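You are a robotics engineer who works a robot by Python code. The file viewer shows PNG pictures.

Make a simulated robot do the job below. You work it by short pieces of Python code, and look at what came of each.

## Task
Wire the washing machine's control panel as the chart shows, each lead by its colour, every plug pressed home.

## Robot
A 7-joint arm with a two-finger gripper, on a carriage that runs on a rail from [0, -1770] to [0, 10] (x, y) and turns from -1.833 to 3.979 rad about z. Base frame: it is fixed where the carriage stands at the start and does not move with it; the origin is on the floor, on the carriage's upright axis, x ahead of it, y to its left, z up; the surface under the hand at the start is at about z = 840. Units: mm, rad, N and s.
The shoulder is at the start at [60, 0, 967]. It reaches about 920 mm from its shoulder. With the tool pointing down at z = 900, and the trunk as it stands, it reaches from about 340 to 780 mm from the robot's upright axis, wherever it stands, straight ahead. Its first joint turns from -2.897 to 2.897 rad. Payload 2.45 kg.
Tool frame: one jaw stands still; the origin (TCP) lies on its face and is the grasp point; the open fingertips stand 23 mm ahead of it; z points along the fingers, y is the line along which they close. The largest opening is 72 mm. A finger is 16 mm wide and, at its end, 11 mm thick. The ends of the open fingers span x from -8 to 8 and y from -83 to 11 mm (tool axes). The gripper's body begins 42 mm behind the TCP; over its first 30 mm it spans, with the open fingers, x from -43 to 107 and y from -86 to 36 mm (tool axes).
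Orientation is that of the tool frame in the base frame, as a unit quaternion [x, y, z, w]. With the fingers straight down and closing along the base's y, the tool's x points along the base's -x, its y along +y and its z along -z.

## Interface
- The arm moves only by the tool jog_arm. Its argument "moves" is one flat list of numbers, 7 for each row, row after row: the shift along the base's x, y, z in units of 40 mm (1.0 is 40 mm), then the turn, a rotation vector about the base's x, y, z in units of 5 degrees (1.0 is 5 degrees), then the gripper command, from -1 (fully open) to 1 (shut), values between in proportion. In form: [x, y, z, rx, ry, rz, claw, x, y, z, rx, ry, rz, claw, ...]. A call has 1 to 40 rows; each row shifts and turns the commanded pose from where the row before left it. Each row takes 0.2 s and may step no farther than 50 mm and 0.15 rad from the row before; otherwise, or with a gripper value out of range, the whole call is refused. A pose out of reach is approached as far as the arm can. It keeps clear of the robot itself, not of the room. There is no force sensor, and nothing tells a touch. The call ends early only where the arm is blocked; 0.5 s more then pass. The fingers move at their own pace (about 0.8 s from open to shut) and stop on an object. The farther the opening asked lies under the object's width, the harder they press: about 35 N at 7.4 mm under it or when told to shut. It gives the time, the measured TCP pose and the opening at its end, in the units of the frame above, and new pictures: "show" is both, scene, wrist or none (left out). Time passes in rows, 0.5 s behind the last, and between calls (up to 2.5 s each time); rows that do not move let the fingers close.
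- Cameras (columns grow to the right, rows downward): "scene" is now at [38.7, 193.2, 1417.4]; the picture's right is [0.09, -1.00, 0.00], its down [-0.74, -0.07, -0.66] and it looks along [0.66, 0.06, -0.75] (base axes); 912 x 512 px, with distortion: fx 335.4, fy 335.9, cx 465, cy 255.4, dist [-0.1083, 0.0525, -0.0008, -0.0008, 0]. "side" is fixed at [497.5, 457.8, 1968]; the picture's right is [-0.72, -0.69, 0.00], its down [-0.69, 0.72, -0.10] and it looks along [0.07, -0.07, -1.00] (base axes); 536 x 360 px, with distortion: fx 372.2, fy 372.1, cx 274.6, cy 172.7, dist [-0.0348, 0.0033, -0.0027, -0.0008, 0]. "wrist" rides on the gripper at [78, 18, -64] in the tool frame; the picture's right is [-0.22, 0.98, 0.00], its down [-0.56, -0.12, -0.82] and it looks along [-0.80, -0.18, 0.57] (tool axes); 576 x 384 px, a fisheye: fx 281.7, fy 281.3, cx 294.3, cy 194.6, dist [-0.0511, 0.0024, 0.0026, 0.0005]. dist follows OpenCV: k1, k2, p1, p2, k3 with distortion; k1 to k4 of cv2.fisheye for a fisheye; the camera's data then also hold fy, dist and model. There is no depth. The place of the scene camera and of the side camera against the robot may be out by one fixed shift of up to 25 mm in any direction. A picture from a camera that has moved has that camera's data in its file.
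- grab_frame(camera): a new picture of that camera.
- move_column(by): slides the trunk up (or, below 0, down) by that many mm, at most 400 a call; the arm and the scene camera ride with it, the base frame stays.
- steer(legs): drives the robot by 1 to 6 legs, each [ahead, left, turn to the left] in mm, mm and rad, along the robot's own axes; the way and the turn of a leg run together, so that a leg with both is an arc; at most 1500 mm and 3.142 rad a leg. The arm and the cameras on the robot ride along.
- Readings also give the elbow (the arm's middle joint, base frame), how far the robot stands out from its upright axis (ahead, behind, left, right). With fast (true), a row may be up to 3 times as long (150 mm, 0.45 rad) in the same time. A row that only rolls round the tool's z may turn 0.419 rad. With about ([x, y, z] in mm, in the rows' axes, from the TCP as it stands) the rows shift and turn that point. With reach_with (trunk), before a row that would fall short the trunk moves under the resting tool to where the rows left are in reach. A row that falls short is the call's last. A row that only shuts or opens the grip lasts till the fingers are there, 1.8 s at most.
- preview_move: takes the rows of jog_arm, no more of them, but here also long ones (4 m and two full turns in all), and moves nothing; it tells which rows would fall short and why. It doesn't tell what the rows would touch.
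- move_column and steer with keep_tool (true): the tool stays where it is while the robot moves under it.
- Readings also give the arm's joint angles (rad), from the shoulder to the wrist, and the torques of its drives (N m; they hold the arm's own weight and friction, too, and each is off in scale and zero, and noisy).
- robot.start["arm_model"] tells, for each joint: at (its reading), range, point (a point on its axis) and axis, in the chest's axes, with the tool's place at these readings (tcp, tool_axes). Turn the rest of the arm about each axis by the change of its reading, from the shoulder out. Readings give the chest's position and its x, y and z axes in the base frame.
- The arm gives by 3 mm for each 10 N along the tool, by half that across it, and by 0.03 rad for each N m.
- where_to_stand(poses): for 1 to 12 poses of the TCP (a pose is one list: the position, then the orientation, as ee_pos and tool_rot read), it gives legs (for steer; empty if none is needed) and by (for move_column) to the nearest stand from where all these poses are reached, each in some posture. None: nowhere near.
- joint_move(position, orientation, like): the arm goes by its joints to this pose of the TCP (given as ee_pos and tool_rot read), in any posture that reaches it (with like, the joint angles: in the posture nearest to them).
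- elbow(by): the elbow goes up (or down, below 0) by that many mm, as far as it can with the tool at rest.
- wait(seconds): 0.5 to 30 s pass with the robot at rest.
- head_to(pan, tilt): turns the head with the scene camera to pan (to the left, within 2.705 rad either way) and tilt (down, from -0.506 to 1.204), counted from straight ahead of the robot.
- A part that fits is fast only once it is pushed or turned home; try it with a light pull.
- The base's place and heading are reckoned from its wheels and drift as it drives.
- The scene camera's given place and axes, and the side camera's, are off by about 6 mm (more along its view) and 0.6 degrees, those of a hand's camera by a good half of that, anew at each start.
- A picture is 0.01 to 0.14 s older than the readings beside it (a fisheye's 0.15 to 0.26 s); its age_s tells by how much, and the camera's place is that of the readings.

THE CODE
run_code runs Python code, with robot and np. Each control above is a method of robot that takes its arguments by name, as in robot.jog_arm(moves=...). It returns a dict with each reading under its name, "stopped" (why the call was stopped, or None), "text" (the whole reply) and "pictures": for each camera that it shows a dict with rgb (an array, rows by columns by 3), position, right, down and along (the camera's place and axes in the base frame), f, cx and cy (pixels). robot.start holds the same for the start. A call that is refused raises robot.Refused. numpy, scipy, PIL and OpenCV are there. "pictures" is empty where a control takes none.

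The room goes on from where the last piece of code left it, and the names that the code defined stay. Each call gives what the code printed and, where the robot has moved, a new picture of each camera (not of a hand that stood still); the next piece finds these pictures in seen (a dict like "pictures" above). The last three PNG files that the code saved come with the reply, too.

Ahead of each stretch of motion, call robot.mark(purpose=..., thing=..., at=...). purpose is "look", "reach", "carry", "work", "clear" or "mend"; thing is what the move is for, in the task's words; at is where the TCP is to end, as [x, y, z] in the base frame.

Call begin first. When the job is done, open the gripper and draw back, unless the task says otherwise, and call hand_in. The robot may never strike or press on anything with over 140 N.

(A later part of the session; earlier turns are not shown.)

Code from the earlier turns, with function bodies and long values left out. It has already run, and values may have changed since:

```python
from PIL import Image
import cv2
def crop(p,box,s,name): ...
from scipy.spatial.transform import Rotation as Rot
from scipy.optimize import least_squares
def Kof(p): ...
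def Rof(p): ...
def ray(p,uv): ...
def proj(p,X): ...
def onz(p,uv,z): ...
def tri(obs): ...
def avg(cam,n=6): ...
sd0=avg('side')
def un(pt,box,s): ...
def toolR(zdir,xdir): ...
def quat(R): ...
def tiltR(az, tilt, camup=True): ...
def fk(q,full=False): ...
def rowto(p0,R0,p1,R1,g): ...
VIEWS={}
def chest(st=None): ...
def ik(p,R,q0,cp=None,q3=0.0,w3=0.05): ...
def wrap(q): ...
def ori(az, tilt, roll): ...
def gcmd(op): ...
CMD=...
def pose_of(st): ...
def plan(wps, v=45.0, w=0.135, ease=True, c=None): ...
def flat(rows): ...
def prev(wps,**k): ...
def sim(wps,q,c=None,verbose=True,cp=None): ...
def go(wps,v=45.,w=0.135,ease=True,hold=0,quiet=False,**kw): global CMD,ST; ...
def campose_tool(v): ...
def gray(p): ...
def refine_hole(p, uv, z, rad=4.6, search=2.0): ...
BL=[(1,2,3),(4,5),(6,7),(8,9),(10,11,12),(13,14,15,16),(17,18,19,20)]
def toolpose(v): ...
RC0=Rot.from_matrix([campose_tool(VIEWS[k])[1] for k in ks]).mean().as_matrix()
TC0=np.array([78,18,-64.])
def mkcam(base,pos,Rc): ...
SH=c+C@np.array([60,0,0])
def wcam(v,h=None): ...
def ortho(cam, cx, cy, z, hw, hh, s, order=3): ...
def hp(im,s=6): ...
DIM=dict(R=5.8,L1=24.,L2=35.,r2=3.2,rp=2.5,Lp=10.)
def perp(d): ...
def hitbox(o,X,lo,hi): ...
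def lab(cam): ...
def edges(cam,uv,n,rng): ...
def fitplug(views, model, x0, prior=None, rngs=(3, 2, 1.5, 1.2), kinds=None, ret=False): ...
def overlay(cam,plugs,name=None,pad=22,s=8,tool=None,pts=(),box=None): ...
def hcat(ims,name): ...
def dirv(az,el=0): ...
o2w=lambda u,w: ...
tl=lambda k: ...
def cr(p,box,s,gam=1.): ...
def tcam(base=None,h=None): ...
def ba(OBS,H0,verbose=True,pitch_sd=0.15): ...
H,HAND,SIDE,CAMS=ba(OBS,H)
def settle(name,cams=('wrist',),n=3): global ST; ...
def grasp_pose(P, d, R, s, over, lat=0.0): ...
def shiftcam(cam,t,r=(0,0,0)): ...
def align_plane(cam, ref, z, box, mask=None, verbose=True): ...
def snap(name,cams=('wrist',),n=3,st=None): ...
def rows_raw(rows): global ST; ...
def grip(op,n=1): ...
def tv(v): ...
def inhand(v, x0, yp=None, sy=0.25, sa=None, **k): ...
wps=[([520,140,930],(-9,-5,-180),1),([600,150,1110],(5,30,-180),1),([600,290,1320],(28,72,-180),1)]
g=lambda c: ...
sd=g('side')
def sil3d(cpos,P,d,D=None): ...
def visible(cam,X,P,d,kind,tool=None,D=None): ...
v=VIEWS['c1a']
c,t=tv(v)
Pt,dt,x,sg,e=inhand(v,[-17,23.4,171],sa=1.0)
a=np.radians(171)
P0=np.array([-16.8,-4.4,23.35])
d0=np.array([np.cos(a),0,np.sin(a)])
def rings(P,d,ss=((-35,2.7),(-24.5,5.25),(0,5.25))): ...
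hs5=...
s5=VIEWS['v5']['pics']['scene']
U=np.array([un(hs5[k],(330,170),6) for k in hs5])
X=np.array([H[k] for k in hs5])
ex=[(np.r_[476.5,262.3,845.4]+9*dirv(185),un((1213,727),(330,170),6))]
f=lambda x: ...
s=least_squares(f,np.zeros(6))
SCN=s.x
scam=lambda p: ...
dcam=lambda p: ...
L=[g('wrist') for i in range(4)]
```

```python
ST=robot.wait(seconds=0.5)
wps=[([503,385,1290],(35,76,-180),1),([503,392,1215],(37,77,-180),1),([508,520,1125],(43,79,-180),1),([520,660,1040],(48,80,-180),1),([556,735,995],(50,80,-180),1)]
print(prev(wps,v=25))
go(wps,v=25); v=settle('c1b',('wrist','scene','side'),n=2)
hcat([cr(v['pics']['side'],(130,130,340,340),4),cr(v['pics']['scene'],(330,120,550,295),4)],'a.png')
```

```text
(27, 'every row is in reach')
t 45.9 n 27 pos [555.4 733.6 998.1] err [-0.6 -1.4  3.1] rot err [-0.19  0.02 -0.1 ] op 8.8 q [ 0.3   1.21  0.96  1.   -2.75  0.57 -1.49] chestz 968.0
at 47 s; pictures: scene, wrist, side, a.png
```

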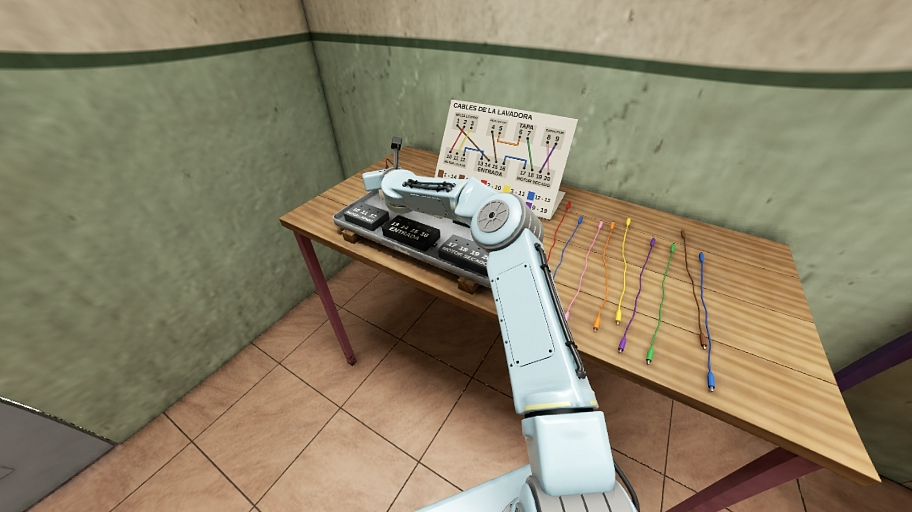

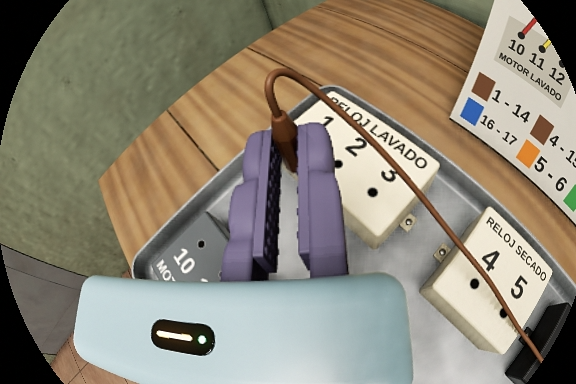

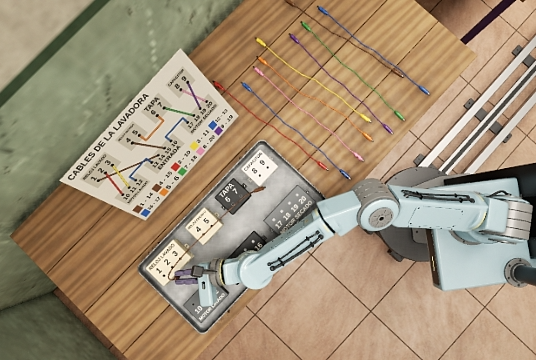

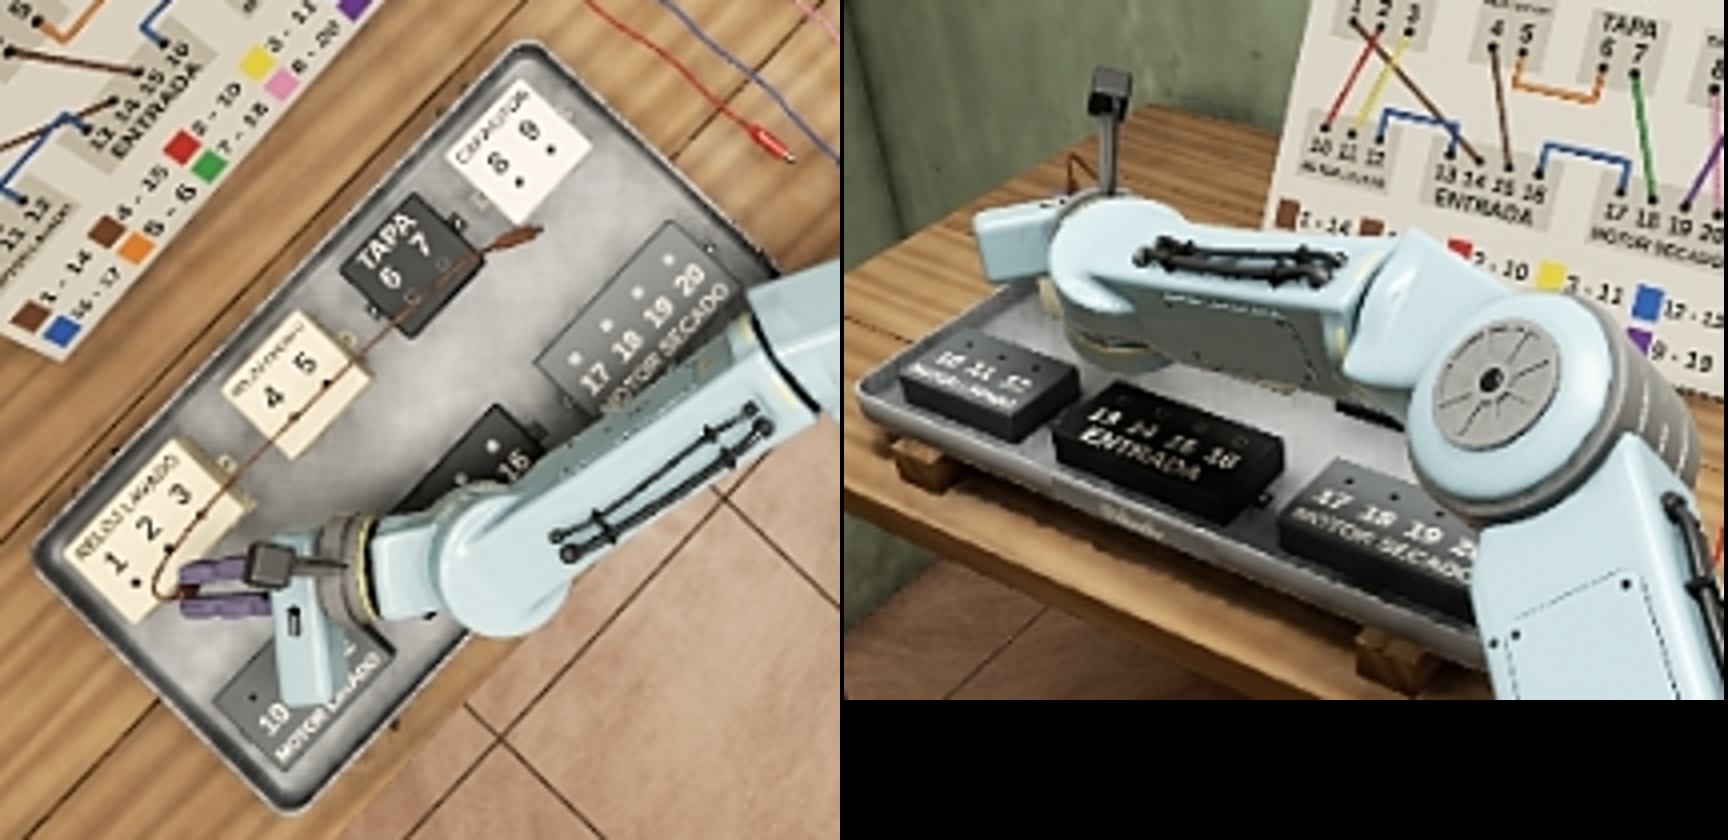

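```python
def find_holes(v,cam=None,ids=None,thr=0.2,search=3.):
    cam=cam or wcam(v); p,R=toolpose(v); out=[]
    for k in (ids or H):
        if k in DONE: continue
        uv=proj(cam,H[k])[0]
        if not(8<uv[0]<568 and 8<uv[1]<376) or np.hypot(uv[0]-294,uv[1]-194)>292: continue
        if ((H[k]-cam['position'])@cam['along'])<10: continue
        ring=H[k]+4.5*np.array([[1,0,0],[-1,0,0],[0,1,0],[0,-1,0]])
        if not visible(cam,ring,np.zeros(3),np.array([1.,0,0]),np.array(['x']*4),(p,R,v['op'])).all(): continue
        u,c=refine_hole(cam,uv,H[k][2],search=search)
        if c<thr and np.linalg.norm(onz(cam,u,H[k][2])[0]-H[k])<search+2: out.append((k,u,c))
    return out
DONE={}
def localize(v,obs=None,sp=1.2,sr=0.12,verbose=True):
    cam=wcam(v); obs=obs or find_holes(v); X=np.array([H[o[0]] for o in obs]); U=np.array([o[1] for o in obs]); p,R=toolpose(v)
    def mk(x):
        R2=Rot.from_rotvec(x[3:],degrees=True).as_matrix()@R; p2=p+x[:3]
        return mkcam(cam,p2+R2@(TC0+HAND[:3]),R2@Rot.from_rotvec(HAND[3:],degrees=True).as_matrix()@RC0),p2,R2
    s=least_squares(lambda x:np.r_[(proj(mk(x)[0],X)-U).ravel()/.15,x[:3]/sp,x[3:]/sr],np.zeros(6),loss='soft_l1',f_scale=2)
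    sg=np.sqrt(np.diag(np.linalg.inv(s.jac.T@s.jac))); c2,p2,R2=mk(s.x); v['loc']=(p2,R2); v['cam']=c2; v['obs']=obs
    if verbose: print('holes',[o[0] for o in obs],'res %.2f'%np.abs(s.fun[:-6]*.15).max(),'true',p2,'+-',sg[:3],'true-cmd',p2-v['cmd']['p'],Rot.from_matrix(R2@v['cmd']['R'].T).as_rotvec(degrees=True),'true-read',p2-v['p'])
    return c2,p2,R2
localize(v)
for yp,sy in((-4.4,.25),(-4.,2)):
    def model(x,i): a=np.radians(x[2]); return np.array([x[0],x[3],x[1]]),np.array([np.cos(a),0,np.sin(a)]),DIM
    print(fitplug([tv(v)],model,[-16.7,24,169,-4],prior=lambda x:np.array([(x[3]-yp)/sy])))
print(inhand(v,[-17,23.4,171],sa=1.0)[2:])
Pt=np.array([-16.7,-4.2,23.9]); a=np.radians(170); dt=np.array([np.cos(a),0,np.sin(a)])
AI=(50.5,80,-180); RI=ori(*AI); print(RI@dt)
home=H[1]-RI@Pt; print(home,np.linalg.norm(home-181.6*RI[:,2]-SH))
print(prev([([490,735,1000],(52,80,-180),1),([555,765,975],AI,1),(home+[0,0,20],AI,1),(home,AI,1)],v=25))
```

```text
holes [3, 4, 10] res 0.06 true [555.29 735.01 997.69] +- [0.2  0.2  0.16] true-cmd [-0.71  0.01  2.69] [-0.15 -0.03  0.05] true-read [-0.11  1.51 -0.51]
(array([-19.39,  25.94, 171.85,  -4.4 ]), array([0.71, 0.66, 0.72, 0.23]), 0.3655060039809547)
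(array([-17.86,  24.5 , 170.72,  -3.89]), array([1.55, 1.43, 1.31, 0.53]), 0.3894908510720489)
(array([-17.5 ,  24.6 , 169.72,  -4.35,  -1.16]), array([0.84, 0.68, 0.9 , 0.22, 0.33]), 0.26726102309030075)
[-0. -0. -1.]
[589.38 778.79 939.2 ] 731.93789721462
(10, 'every row is in reach')
at 47 s; pictures: scene, wrist, side
```

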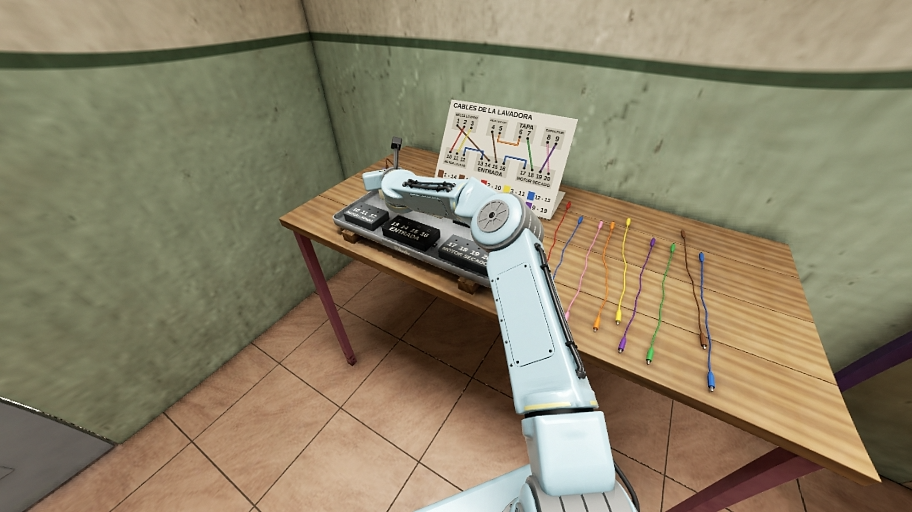

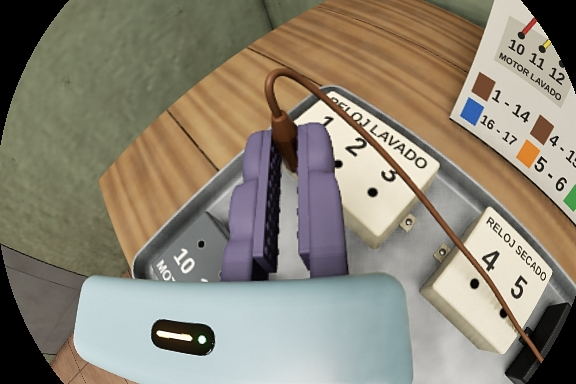

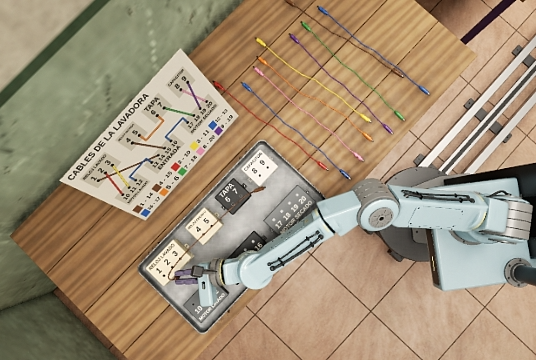

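```python
robot.mark(purpose="mend",thing="brown lead's free plug, off the block's corner",at=[320,670,1010])
wps=[([420,690,1005],(55,80,-180),1),([318,672,1010],(58,80,-180),1)]
print(prev(wps,v=32)); go(wps,v=32); v=settle('c1c',('wrist','side'),n=2)
Image.fromarray(ortho(dcam(v['pics']['side']),500,580,882,250,170,2.2)).save('a.png')
```

```text
(9, 'would fall short: row 2, 3, 4, 5, 6, 7, 8, 9 (row 2: joint 5 at its end (1 is at the shoulder); short by 5.0 mm and 0.0 rad; another posture of the arm reaches the last pose; with reach_with the robot looks for a place from which the rows are in reach)')
t 48.2 n 9 pos [ 513.8  718.8 1002.5] err [195.8  46.8  -7.5] rot err [-0.26  0.04 -6.64] op 8.8 q [ 0.35  1.12  0.96  1.23 -2.86  0.7  -1.38] chestz 967.8
at 49 s; pictures: scene, wrist, side, a.png
```

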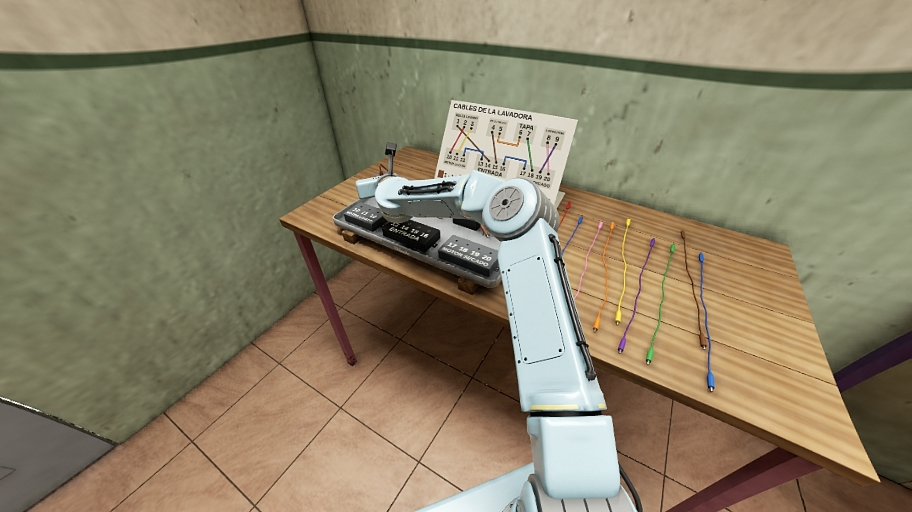

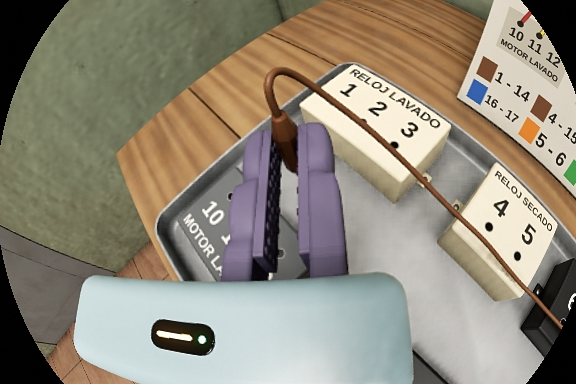

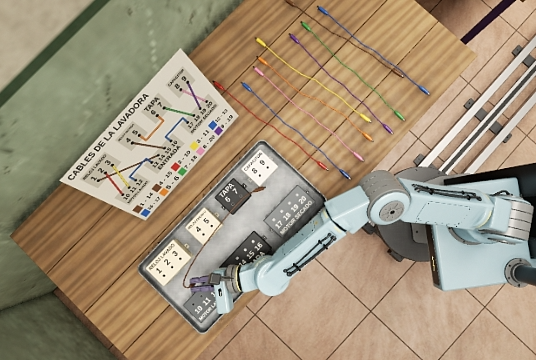

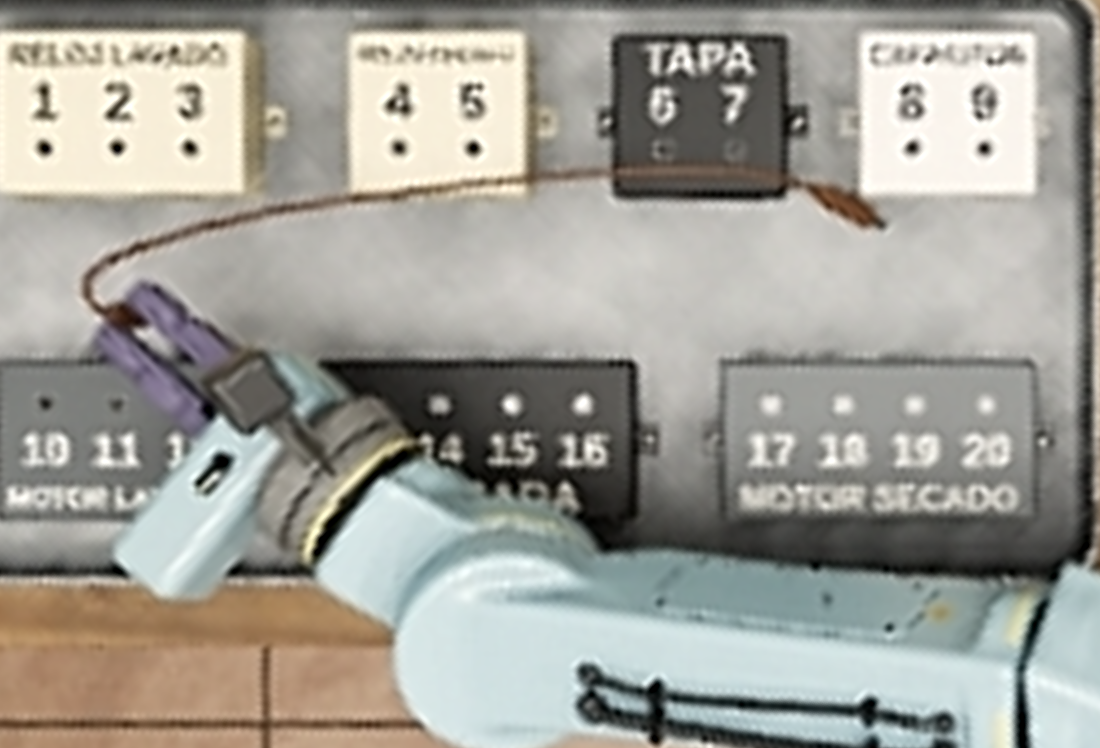

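```python
def ang_of(R,ref):
    s=least_squares(lambda a:Rot.from_matrix(ori(*a)@R.T).as_rotvec(),np.array(ref,float)); return s.x
OFF=np.array([-0.7,0.2,2.5])
def resync(v=None):
    global CMD
    p,R=(v['loc'] if v and 'loc' in v else pose_of(ST)); a=ang_of(R,CMD['a']); CMD=dict(p=p-OFF,R=ori(*a),g=CMD['g'],a=a); print('cmd',CMD['p'],a)
localize(v); resync(v)
_go=go
def go(wps,check=True,**k):
    if check:
        rows,c=plan(wps,**{a:b for a,b in k.items() if a in('v','w','ease')})
        t=robot.preview_move(moves=flat(rows[:40]))['text']
        if 'every row is in reach' not in t: raise RuntimeError(t)
    return _go(wps,**k)
for a in ((50,55,-180),(55,45,-180),(40,60,-180),(60,40,-180)):
    wps=[([430,700,1015],np.array(a)*.7+CMD['a']*.3,1),([325,680,1020],a,1)]
    print(a,prev(wps,v=32)); sim(wps,ST['joint angles'])
    print(prev(wps+[([480,720,1005],(50,62,-180),1),([560,755,980],(50.5,76,-180),1),(home+[0,0,20],AI,1),(home,AI,1)],v=32))
```

```text
holes [3, 4, 5] res 0.06 true [ 514.27  719.68 1001.65] +- [0.23 0.28 0.29] true-cmd [196.27  47.68  -8.35] [-0.27  0.05 -6.61] true-read [ 0.37  0.88 -0.35]
cmd [514.97 719.48 999.15] [  51.37   79.75 -180.12]
(50, 55, -180) (8, 'every row is in reach')
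[430, 700, 1015] [  50.41   62.43 -180.04] [ 0.25  0.88  0.81  1.4  -2.17  0.67 -1.69] err 0.0 step 0.24
[325, 680, 1020] (50, 55, -180) [ 0.16  0.73  0.81  1.6  -1.99  0.8  -1.71] err 0.0 step 0.07
(18, 'every row is in reach')
(55, 45, -180) (8, 'every row is in reach')
[430, 700, 1015] [  53.91   55.43 -180.04] [ 0.27  0.9   0.86  1.33 -1.83  0.64 -2.06] err 0.0 step 0.28
[325, 680, 1020] (55, 45, -180) [ 0.21  0.77  0.89  1.49 -1.62  0.8  -2.15] err 0.0 step 0.07
(18, 'every row is in reach')
(40, 60, -180) (8, 'every row is in reach')
[430, 700, 1015] [  43.41   65.93 -180.04] [ 0.19  0.88  0.76  1.41 -2.3   0.82 -1.55] err 0.0 step 0.19
[325, 680, 1020] (40, 60, -180) [ 0.07  0.74  0.74  1.59 -2.14  1.01 -1.55] err 0.0 step 0.07
(18, 'every row is in reach')
(60, 40, -180) (9, 'every row is in reach')
[430, 700, 1015] [  57.41   51.93 -180.04] [ 0.3   0.93  0.93  1.29 -1.68  0.67 -2.3 ] err 0.0 step 0.35
[325, 680, 1020] (60, 40, -180) [ 0.25  0.81  0.97  1.44 -1.48  0.86 -2.42] err 0.0 step 0.07
(18, 'every row is in reach')
at 49 s; pictures: scene, wrist, side
```

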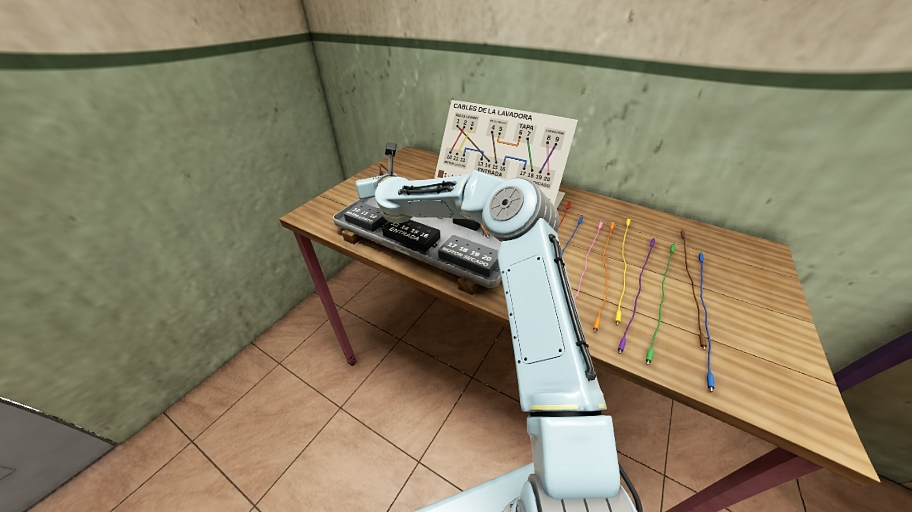

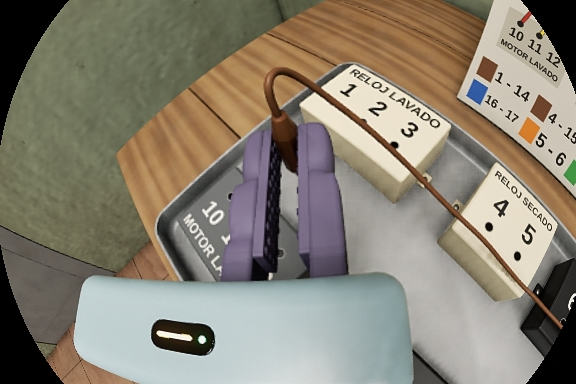

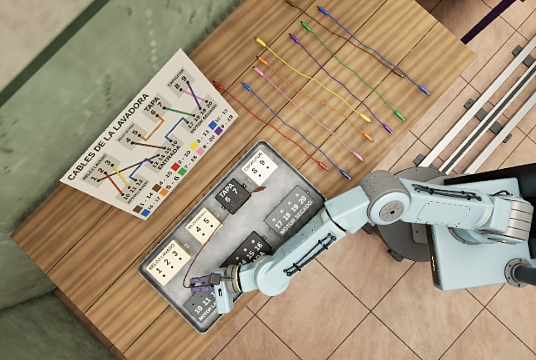

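```python
go([([425,700,1012],(50,62,-180),1),([318,675,1015],(50,55,-180),1)],v=32); v=settle('c1d',('wrist','side'),n=2)
Image.fromarray(ortho(dcam(v['pics']['side']),500,580,882,250,170,2.2)).save('a.png')
```

```text
t 50.6 n 8 pos [ 317.9  674.6 1016.1] err [-0.1 -0.4  1.1] rot err [ 0.35 -0.06 -0.08] op 8.8 q [ 0.2   0.75  0.88  1.63 -2.06  0.86 -1.7 ] chestz 965.9
at 51 s; pictures: scene, wrist, side, a.png
```

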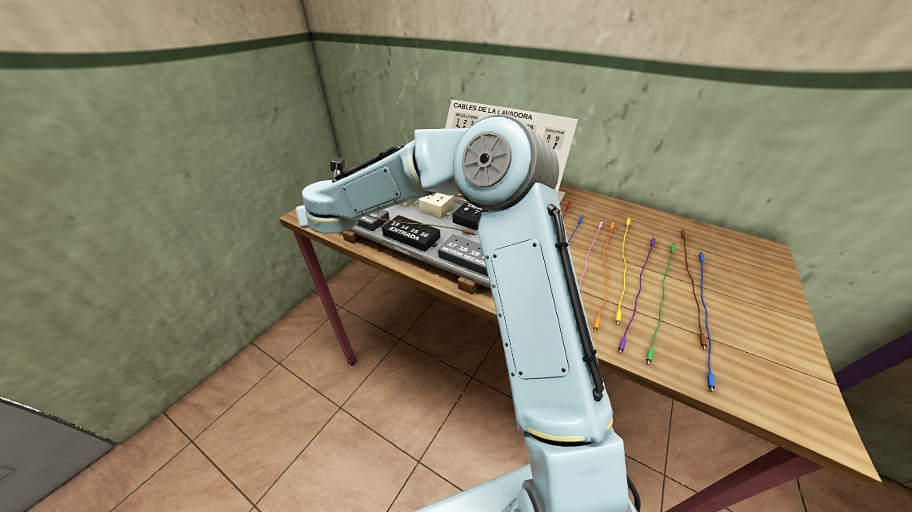

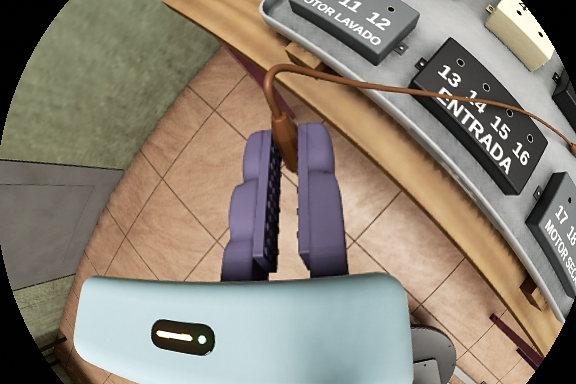

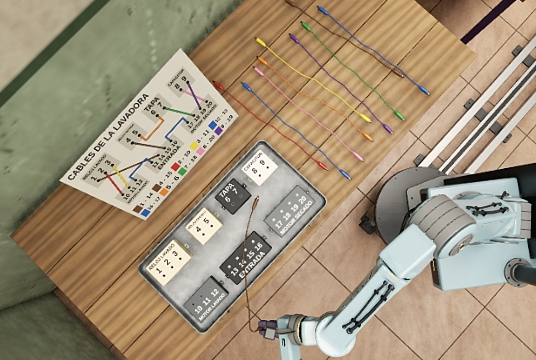

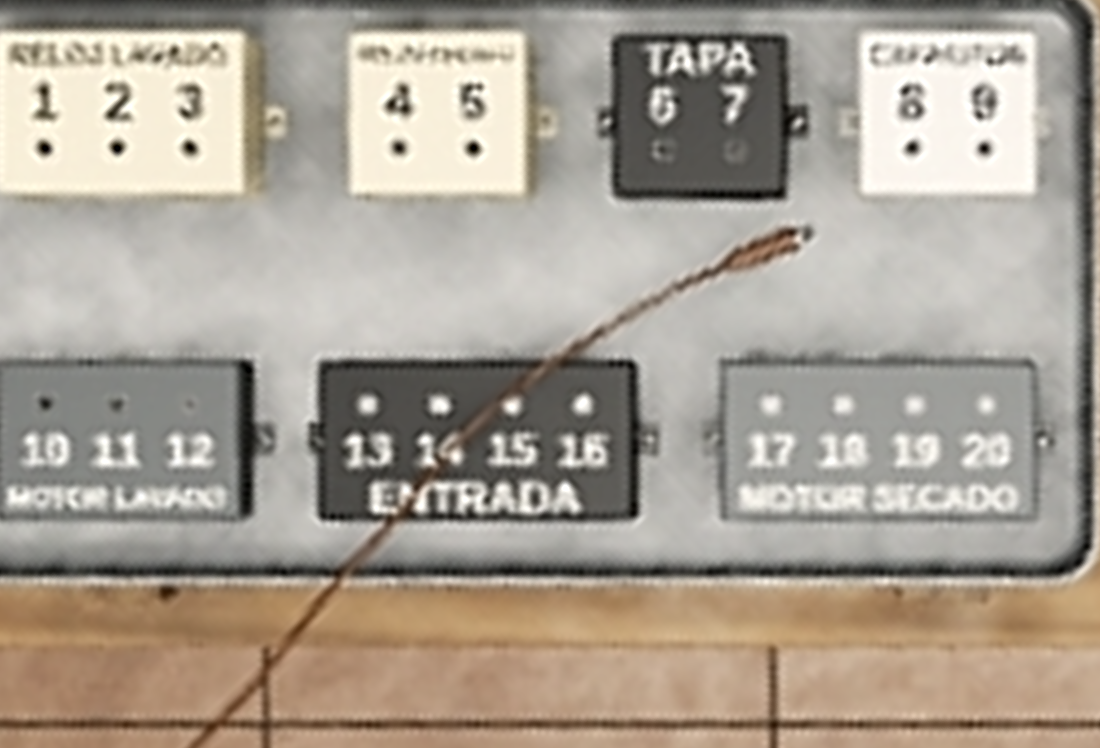

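```python
robot.mark(purpose="carry",thing="brown lead to socket 1",at=[float(x) for x in home])
OFF=np.array([-0.3,0,1.5])
go([([470,715,1005],(50,62,-180),1),([562,755,982],(50.5,76,-180),1),(home+[0,0,25]-OFF,AI,1)],v=32); v=settle('i1a',('wrist','side','scene'),n=2)
def tipworld(v,Pt,dt):
    p,R=v['loc']; return p+R@(Pt+DIM['Lp']*dt),R@dt
def showins(v,k,Pt,dt,name='a.png',pad=45):
    cam=v['cam']; p,R=v['loc']; ph=np.linspace(0,2*np.pi,24)[:,None]; ring=lambda c,r:c+r*np.c_[np.cos(ph),np.sin(ph),0*ph]
    return overlay(cam,[(p+R@Pt,R@dt)],name,tool=(p,R,v['op']),pts=[ring(H[k],3.1)],pad=pad)
localize(v); tip,dw=tipworld(v,Pt,dt); print('tip-hole',tip-H[1],'axis',dw)
showins(v,1,Pt,dt,pad=70)
hcat([ortho(dcam(v['pics']['side']),520,640,930,200,130,2.2),cr(v['pics']['scene'],(330,140,500,270),4.4)],'b.png')
```

```text
t 53.9 n 11 pos [590.8 777.3 963.2] err [ 1.12 -1.49  0.5 ] rot err [0.3  0.11 0.32] op 8.8 q [ 0.07  1.42  0.8   0.38 -2.08  0.23 -1.94] chestz 966.4
Traceback (most recent call last):
  File "code33", line 10, in <module>
    localize(v); tip,dw=tipworld(v,Pt,dt); print('tip-hole',tip-H[1],'axis',dw)
    ~~~~~~~~^^^
  File "code29", line 20, in localize
    s=least_squares(lambda x:np.r_[(proj(mk(x)[0],X)-U).ravel()/.15,x[:3]/sp,x[3:]/sr],np.zeros(6),loss='soft_l1',f_scale=2)
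  File "code29", line 20, in <lambda>
    s=least_squares(lambda x:np.r_[(proj(mk(x)[0],X)-U).ravel()/.15,x[:3]/sp,x[3:]/sr],np.zeros(6),loss='soft_l1',f_scale=2)
                                    ~~~~~~~~~~~~~~~~^~
ValueError: operands could not be broadcast together with shapes (0,2) (0,)
at 55 s; pictures: scene, wrist, side
```

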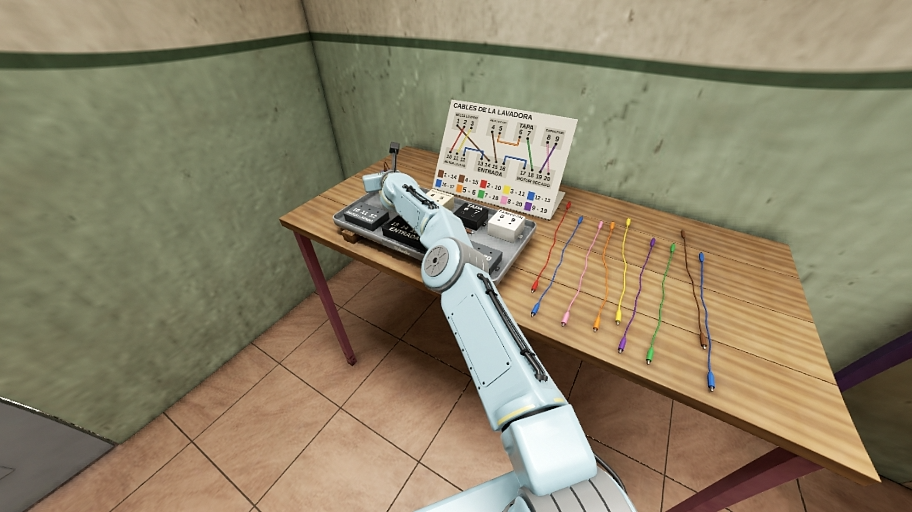

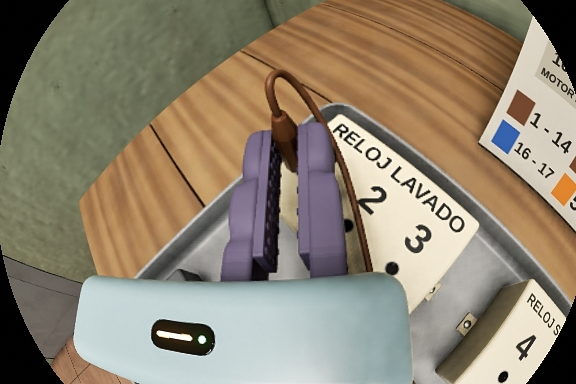

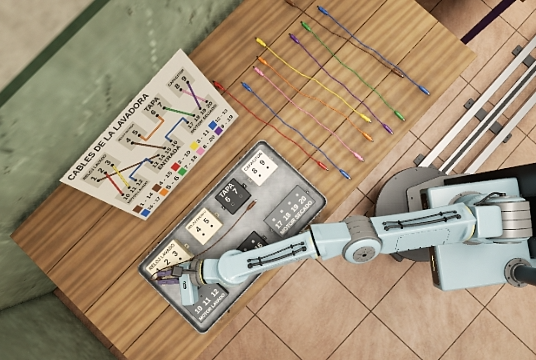

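```python
SC=5.
def patch(cam,c,hw):
    g=ortho(cam,c[0],c[1],c[2],hw,hw,SC).astype(np.float32)@np.array([.3,.59,.11],np.float32); return g
def free(cam,v,c,hw):
    X=c+np.array([[a,b,0] for a in np.linspace(-hw,hw,5) for b in np.linspace(-hw,hw,5)]); uv=proj(cam,X); p,R=v.get('loc') or toolpose(v)
    if (uv[:,0].min()<2 or uv[:,0].max()>573 or uv[:,1].min()<2 or uv[:,1].max()>381 or np.hypot(uv[:,0]-294,uv[:,1]-194).max()>293 or (c-cam['position'])@cam['along']<5): return False
    ot=R.T@(cam['position']-p); Xt=(X-p)@R; op=v['op']
    return not (hitbox(ot,Xt,[-9,-.3,-45],[9,15.5,23]).any() or hitbox(ot,Xt,[-9,-op-15.5,-45],[9,-op+.3,23]).any() or ((uv[:,1]>270)&(uv[:,0]>72)&(uv[:,0]<416)).any())
FE=[]
for b in BL:
    back=b[0]<10
    for k in b:
        FE.append(dict(k=k,off=np.array([0,0,0.]),hw=5.5,kind='hole'))
        FE.append(dict(k=k,off=np.array([20 if back else -19.5,0,0.]),hw=9.5,kind='digit'))
    for y in np.arange(10,-32*(len(b)-1)-11,-13.): FE.append(dict(k=b[0],off=np.array([40.5 if back else -39.5,y,0]),hw=6.5,kind='text'))
def quality(cam,c):
    J=(proj(cam,[c+[1,0,0],c+[0,1,0]])-proj(cam,c)); return np.linalg.svd(J)[1][1]
def addref(v,cam,skip=()):
    n=0
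    for f in FE:
        c=H[f['k']]+f['off']
        if f['kind']=='hole' or (f['k'],f['kind']) in skip or not free(cam,v,c,f['hw']): continue
        q=quality(cam,c)
        if q>f.get('q',0.5)*1.05:
            T=patch(cam,c,f['hw'])
            if T.std()>8: f['q']=q; f['T']=T; n+=1
    return n
for k in('v2','v3','v4'): print(k,addref(VIEWS[k],CAMS[k,'wrist']))
def find_feats(v,cam,search=3.,thr=0.86):
    out=[]
    for f in FE:
        c=H[f['k']]+f['off']
        if not free(cam,v,c,f['hw']-(1.5 if f['kind']=='hole' else 0)): continue
        if quality(cam,c)<0.35: continue
        if f['kind']=='hole':
            if f['k'] in DONE: continue
            u,cst=refine_hole(cam,proj(cam,c)[0],c[2],search=search,rad=4.3)
            if cst<0.15 and np.linalg.norm(onz(cam,u,c[2])[0]-c)<search+1: out.append((f['k'],'hole',c,u))
        elif 'T' in f:
            I=patch(cam,c,f['hw']+search); M=cv2.matchTemplate(I,f['T'],cv2.TM_CCOEFF_NORMED); i,j=np.unravel_index(M.argmax(),M.shape)
            if M[i,j]<thr or not(0<i<M.shape[0]-1 and 0<j<M.shape[1]-1): continue
            sp=lambda a,b,c:(a-c)/(2*(a-2*b+c)); di=i+sp(*M[i-1:i+2,j])-(M.shape[0]-1)/2; dj=j+sp(*M[i,j-1:j+2])-(M.shape[1]-1)/2
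            out.append((f['k'],f['kind'],c,proj(cam,c+[-di/SC,-dj/SC,0])[0]))
    return out
def localize(v,sp=1.3,sr=0.15,verbose=True):
    cam=wcam(v); p,R=toolpose(v); c2=cam; x=np.zeros(6)
    def mk(x):
        R2=Rot.from_rotvec(x[3:],degrees=True).as_matrix()@R; p2=p+x[:3]
        return mkcam(cam,p2+R2@(TC0+HAND[:3]),R2@Rot.from_rotvec(HAND[3:],degrees=True).as_matrix()@RC0),p2,R2
    obs=[]; sg=np.full(6,sp); rs=0
    for search in(5.,1.6):
        o=find_feats(v,c2,search=search)
        if len(o)==0: break
        obs=o; X=np.array([o[2] for o in obs]); U=np.array([o[3] for o in obs])
        s=least_squares(lambda x:np.r_[(proj(mk(x)[0],X)-U).ravel()/.25,x[:3]/sp,x[3:]/sr],x,loss='cauchy',f_scale=2); x=s.x; c2=mk(x)[0]
        sg=np.sqrt(np.diag(np.linalg.inv(s.jac.T@s.jac))); rs=np.sqrt(np.mean(s.fun[:-6]**2))*.25
    c2,p2,R2=mk(x); v['loc']=(p2,R2); v['cam']=c2; v['obs']=obs
    if verbose: print('feats',len(obs),'holes',[o[0] for o in obs if o[1]=='hole'],'rms %.2f'%rs,'true',p2,'+-',sg[:3],'true-cmd',p2-v['cmd']['p'],Rot.from_matrix(R2@v['cmd']['R'].T).as_rotvec(degrees=True),'true-read',p2-v['p'])
    return c2,p2,R2
localize(VIEWS['c1d']); addref(VIEWS['c1d'],VIEWS['c1d']['cam'],skip=[(13,'digit'),(14,'digit'),(15,'digit')])
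localize(v); tip,dw=tipworld(v,Pt,dt); print('tip-hole',tip-H[1],'axis',dw)
print(inhand(v,[-17,23.4,171],sa=1.0)[2:])
showins(v,1,Pt,dt,pad=70)
hcat([ortho(dcam(v['pics']['side']),520,640,930,200,130,2.2),cr(v['pics']['scene'],(330,140,500,270),4.4)],'b.png')
```

```text
v2 12
v3 35
v4 13
feats 21 holes [4, 12, 13, 14, 16, 17] rms 0.18 true [ 318.63  675.21 1016.81] +- [0.25 0.35 0.35] true-cmd [0.63 0.21 1.81] [0.48 0.01 0.04] true-read [0.33 0.41 0.61]
feats 10 holes [] rms 0.05 true [590.18 777.97 965.02] +- [0.16 0.17 0.24] true-cmd [ 0.5  -0.82  2.32] [0.15 0.16 0.31] true-read [-0.32  0.27  1.92]
tip-hole [ 0.62 -0.69 16.24] axis [-0.  0. -1.]
(array([-15.95,  23.62, 168.16,  -4.12,  -1.69]), array([1.06, 0.96, 0.95, 0.36, 0.36]), 0.36460457348036074)
at 55 s; pictures: a.png, b.png
```

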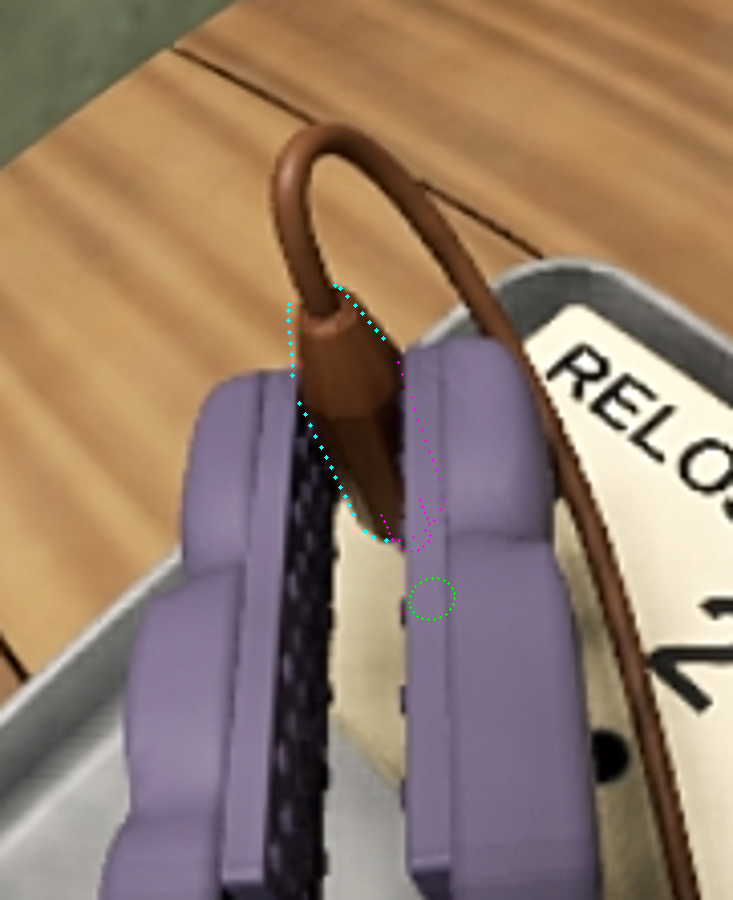

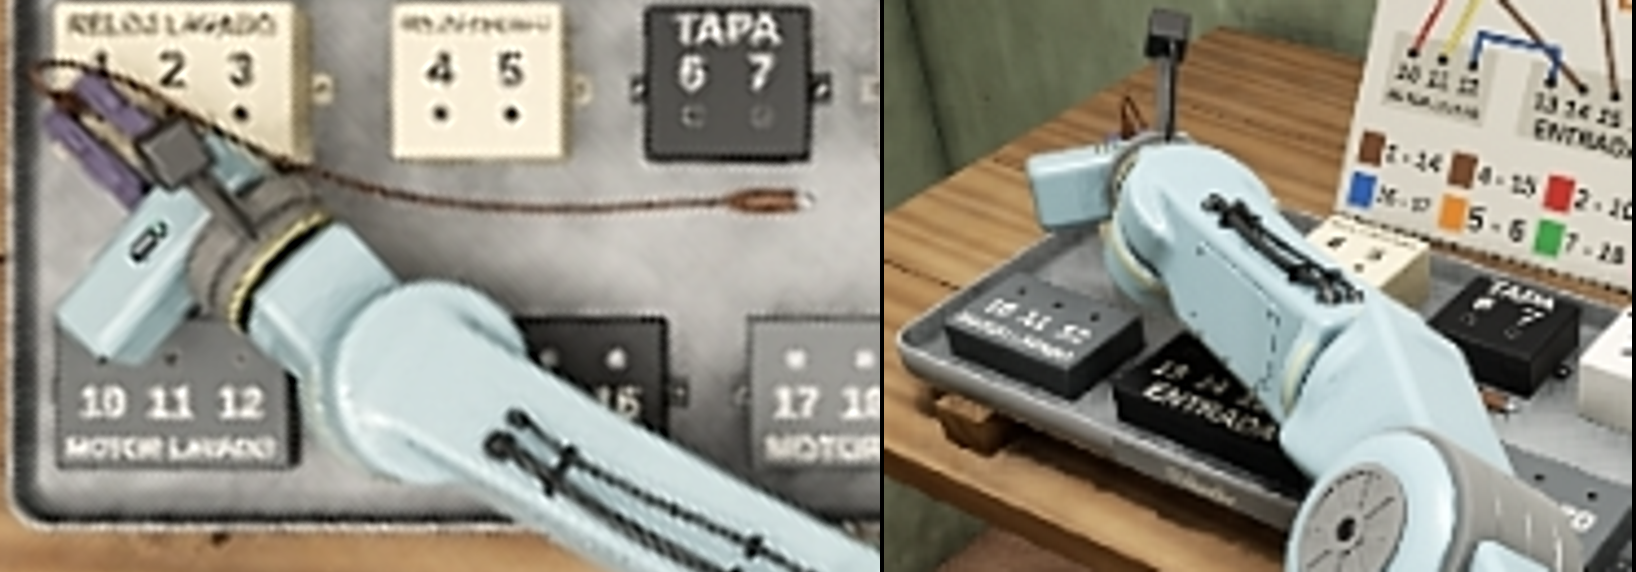

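```python
def jac(q):
    p,R,pts,axs=fk(q,True); c,C=chest(); return np.array([C@np.cross(a,p-o) for a,o in zip(axs,pts)]).T/1000
def force(tq,tq0,q):
    J=jac(q)[:,:6]; return np.linalg.solve(J@J.T+1e-3*np.eye(3),J@-(np.array(tq)-tq0)[:6])
def nudge(dp,v=10.,g=None,hold=1,a=None):
    return go([(CMD['p']+dp,CMD['a'] if a is None else a,CMD['g'] if g is None else g)],v=v,hold=hold,quiet=True,check=False)
def look(name,k,Pt,dt,tq0=None):
    v=settle(name,n=2); localize(v,verbose=False); tip,dw=tipworld(v,Pt,dt); p,R=v['loc']
    print(name,'nf',len(v['obs']),'tip-hole',tip-H[k],'axis',dw[:2]*57.3,'true-cmd',p-CMD['p'],'F',force(v['tq'],tq0,v['q']) if tq0 is not None else '',v['tq'][:4],'op',v['op'])
    return v,tip-H[k]
Pt=np.array([-16.7,-4.3,24.0]); a=np.radians(169.6); dt=np.array([np.cos(a),-0.024,np.sin(a)]); dt/=np.linalg.norm(dt)
tip,dw=tipworld(v,Pt,dt); e=tip-H[1]; print(e)
robot.mark(purpose="work",thing="press the brown plug into socket 1",at=[float(x) for x in home])
nudge(-e+[0,0,2.]); v,e=look('i1b',1,Pt,dt); tq0=v['tq']
nudge(-e+[0,0,-3.],v=3); v,e=look('i1c',1,Pt,dt,tq0)
print(inhand(v,[-17,23.4,171],sa=1.0)[2:])
hcat([showins(VIEWS[k],1,Pt,dt,None,pad=30) for k in('i1b','i1c')],'a.png')
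```

```text
[ 0.47 -0.35 16.23]
i1b nf 8 tip-hole [-0.14  0.93  1.96] axis [-1.05  1.27] true-cmd [0.4  0.15 2.31] F  [  0.39 -33.95   3.47  -7.33] op 8.8
i1c nf 7 tip-hole [ 0.08  0.98 -2.28] axis [-0.89  1.66] true-cmd [0.39 0.91 2.87] F [1.9  5.99 3.27] [  2.41 -30.91   3.01  -6.48] op 8.8
(array([-17.57,  24.24, 170.41,  -4.3 ,  -1.06]), array([0.8 , 0.69, 0.8 , 0.24, 0.38]), 0.27743237493673206)
at 58 s; pictures: scene, wrist, side, a.png
```

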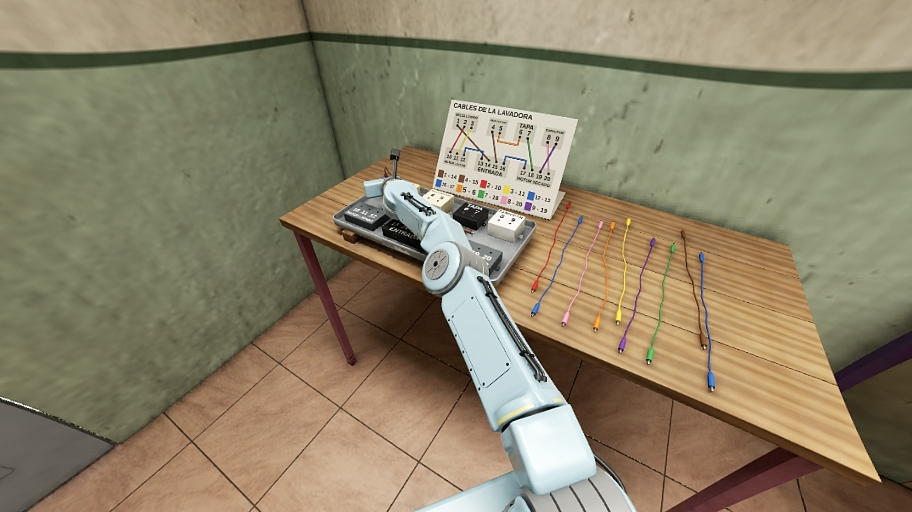

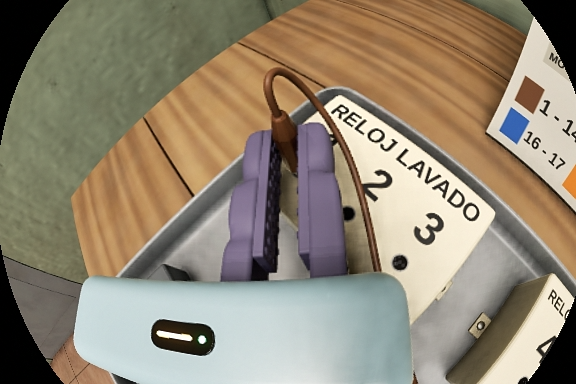

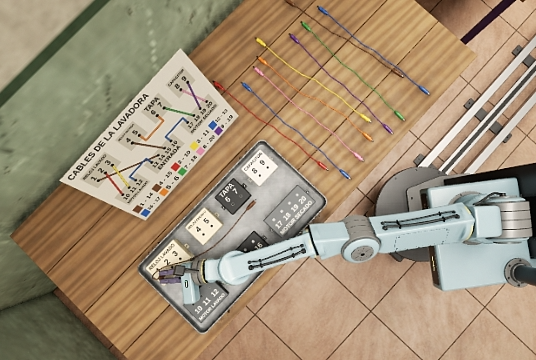

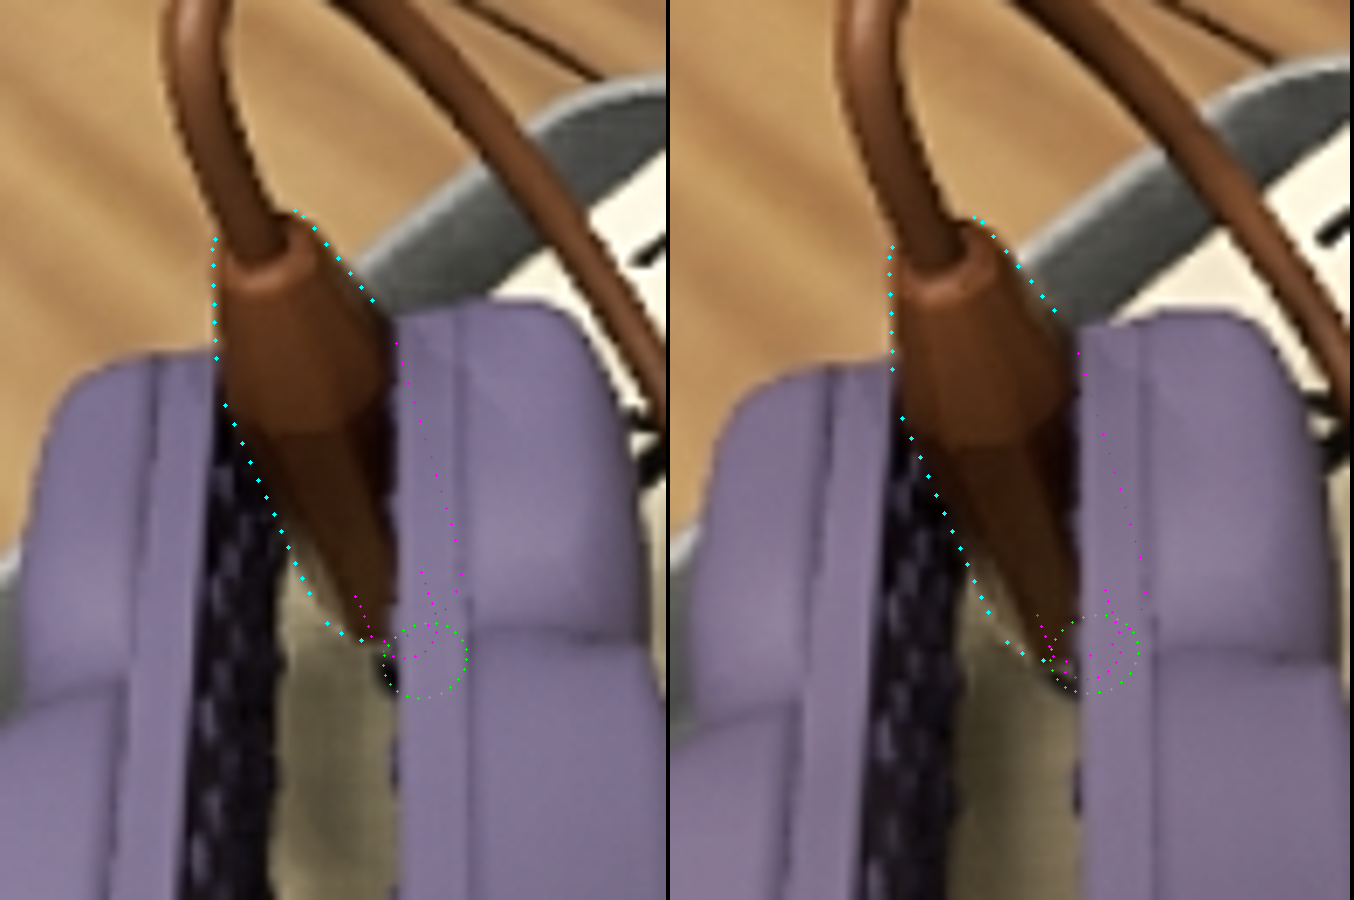

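```python
nudge(np.array([0,0.8,-4.]),v=3); v,e=look('i1d',1,Pt,dt,tq0)
print(inhand(v,[-17,23.4,171],sa=1.0)[2:])
if force(v['tq'],tq0,v['q'])[2]<16:
    nudge(np.array([0,0,-3.5]),v=3); v,e=look('i1e',1,Pt,dt,tq0)
    print(inhand(v,[-17,23.4,171],sa=1.0)[2:])
hcat([cr(VIEWS[k]['pics']['wrist'],(250,95,330,205),6,.8) for k in('i1c','i1d','i1e') if k in VIEWS],'a.png')
```

```text
i1d nf 8 tip-hole [ 0.12  1.14 -4.22] axis [-0.84  1.62] true-cmd [0.42 0.3  4.94] F [5.76 8.81 5.06] [  1.15 -29.27   2.52  -5.01] op 8.8
(array([-17.79,  24.42, 170.62,  -4.47,  -1.27]), array([0.76, 0.67, 0.77, 0.24, 0.43]), 0.32074729616496417)
i1e nf 8 tip-hole [ 0.13  1.16 -5.4 ] axis [-0.72  1.8 ] true-cmd [0.37 0.22 7.18] F [1.59 3.63 9.11] [  1.19 -25.66   2.1   -4.17] op 8.8
(array([-17.26,  23.99, 170.2 ,  -4.49,  -1.62]), array([0.81, 0.67, 0.82, 0.23, 0.33]), 0.32929658868655737)
at 60 s; pictures: scene, wrist, side, a.png
```

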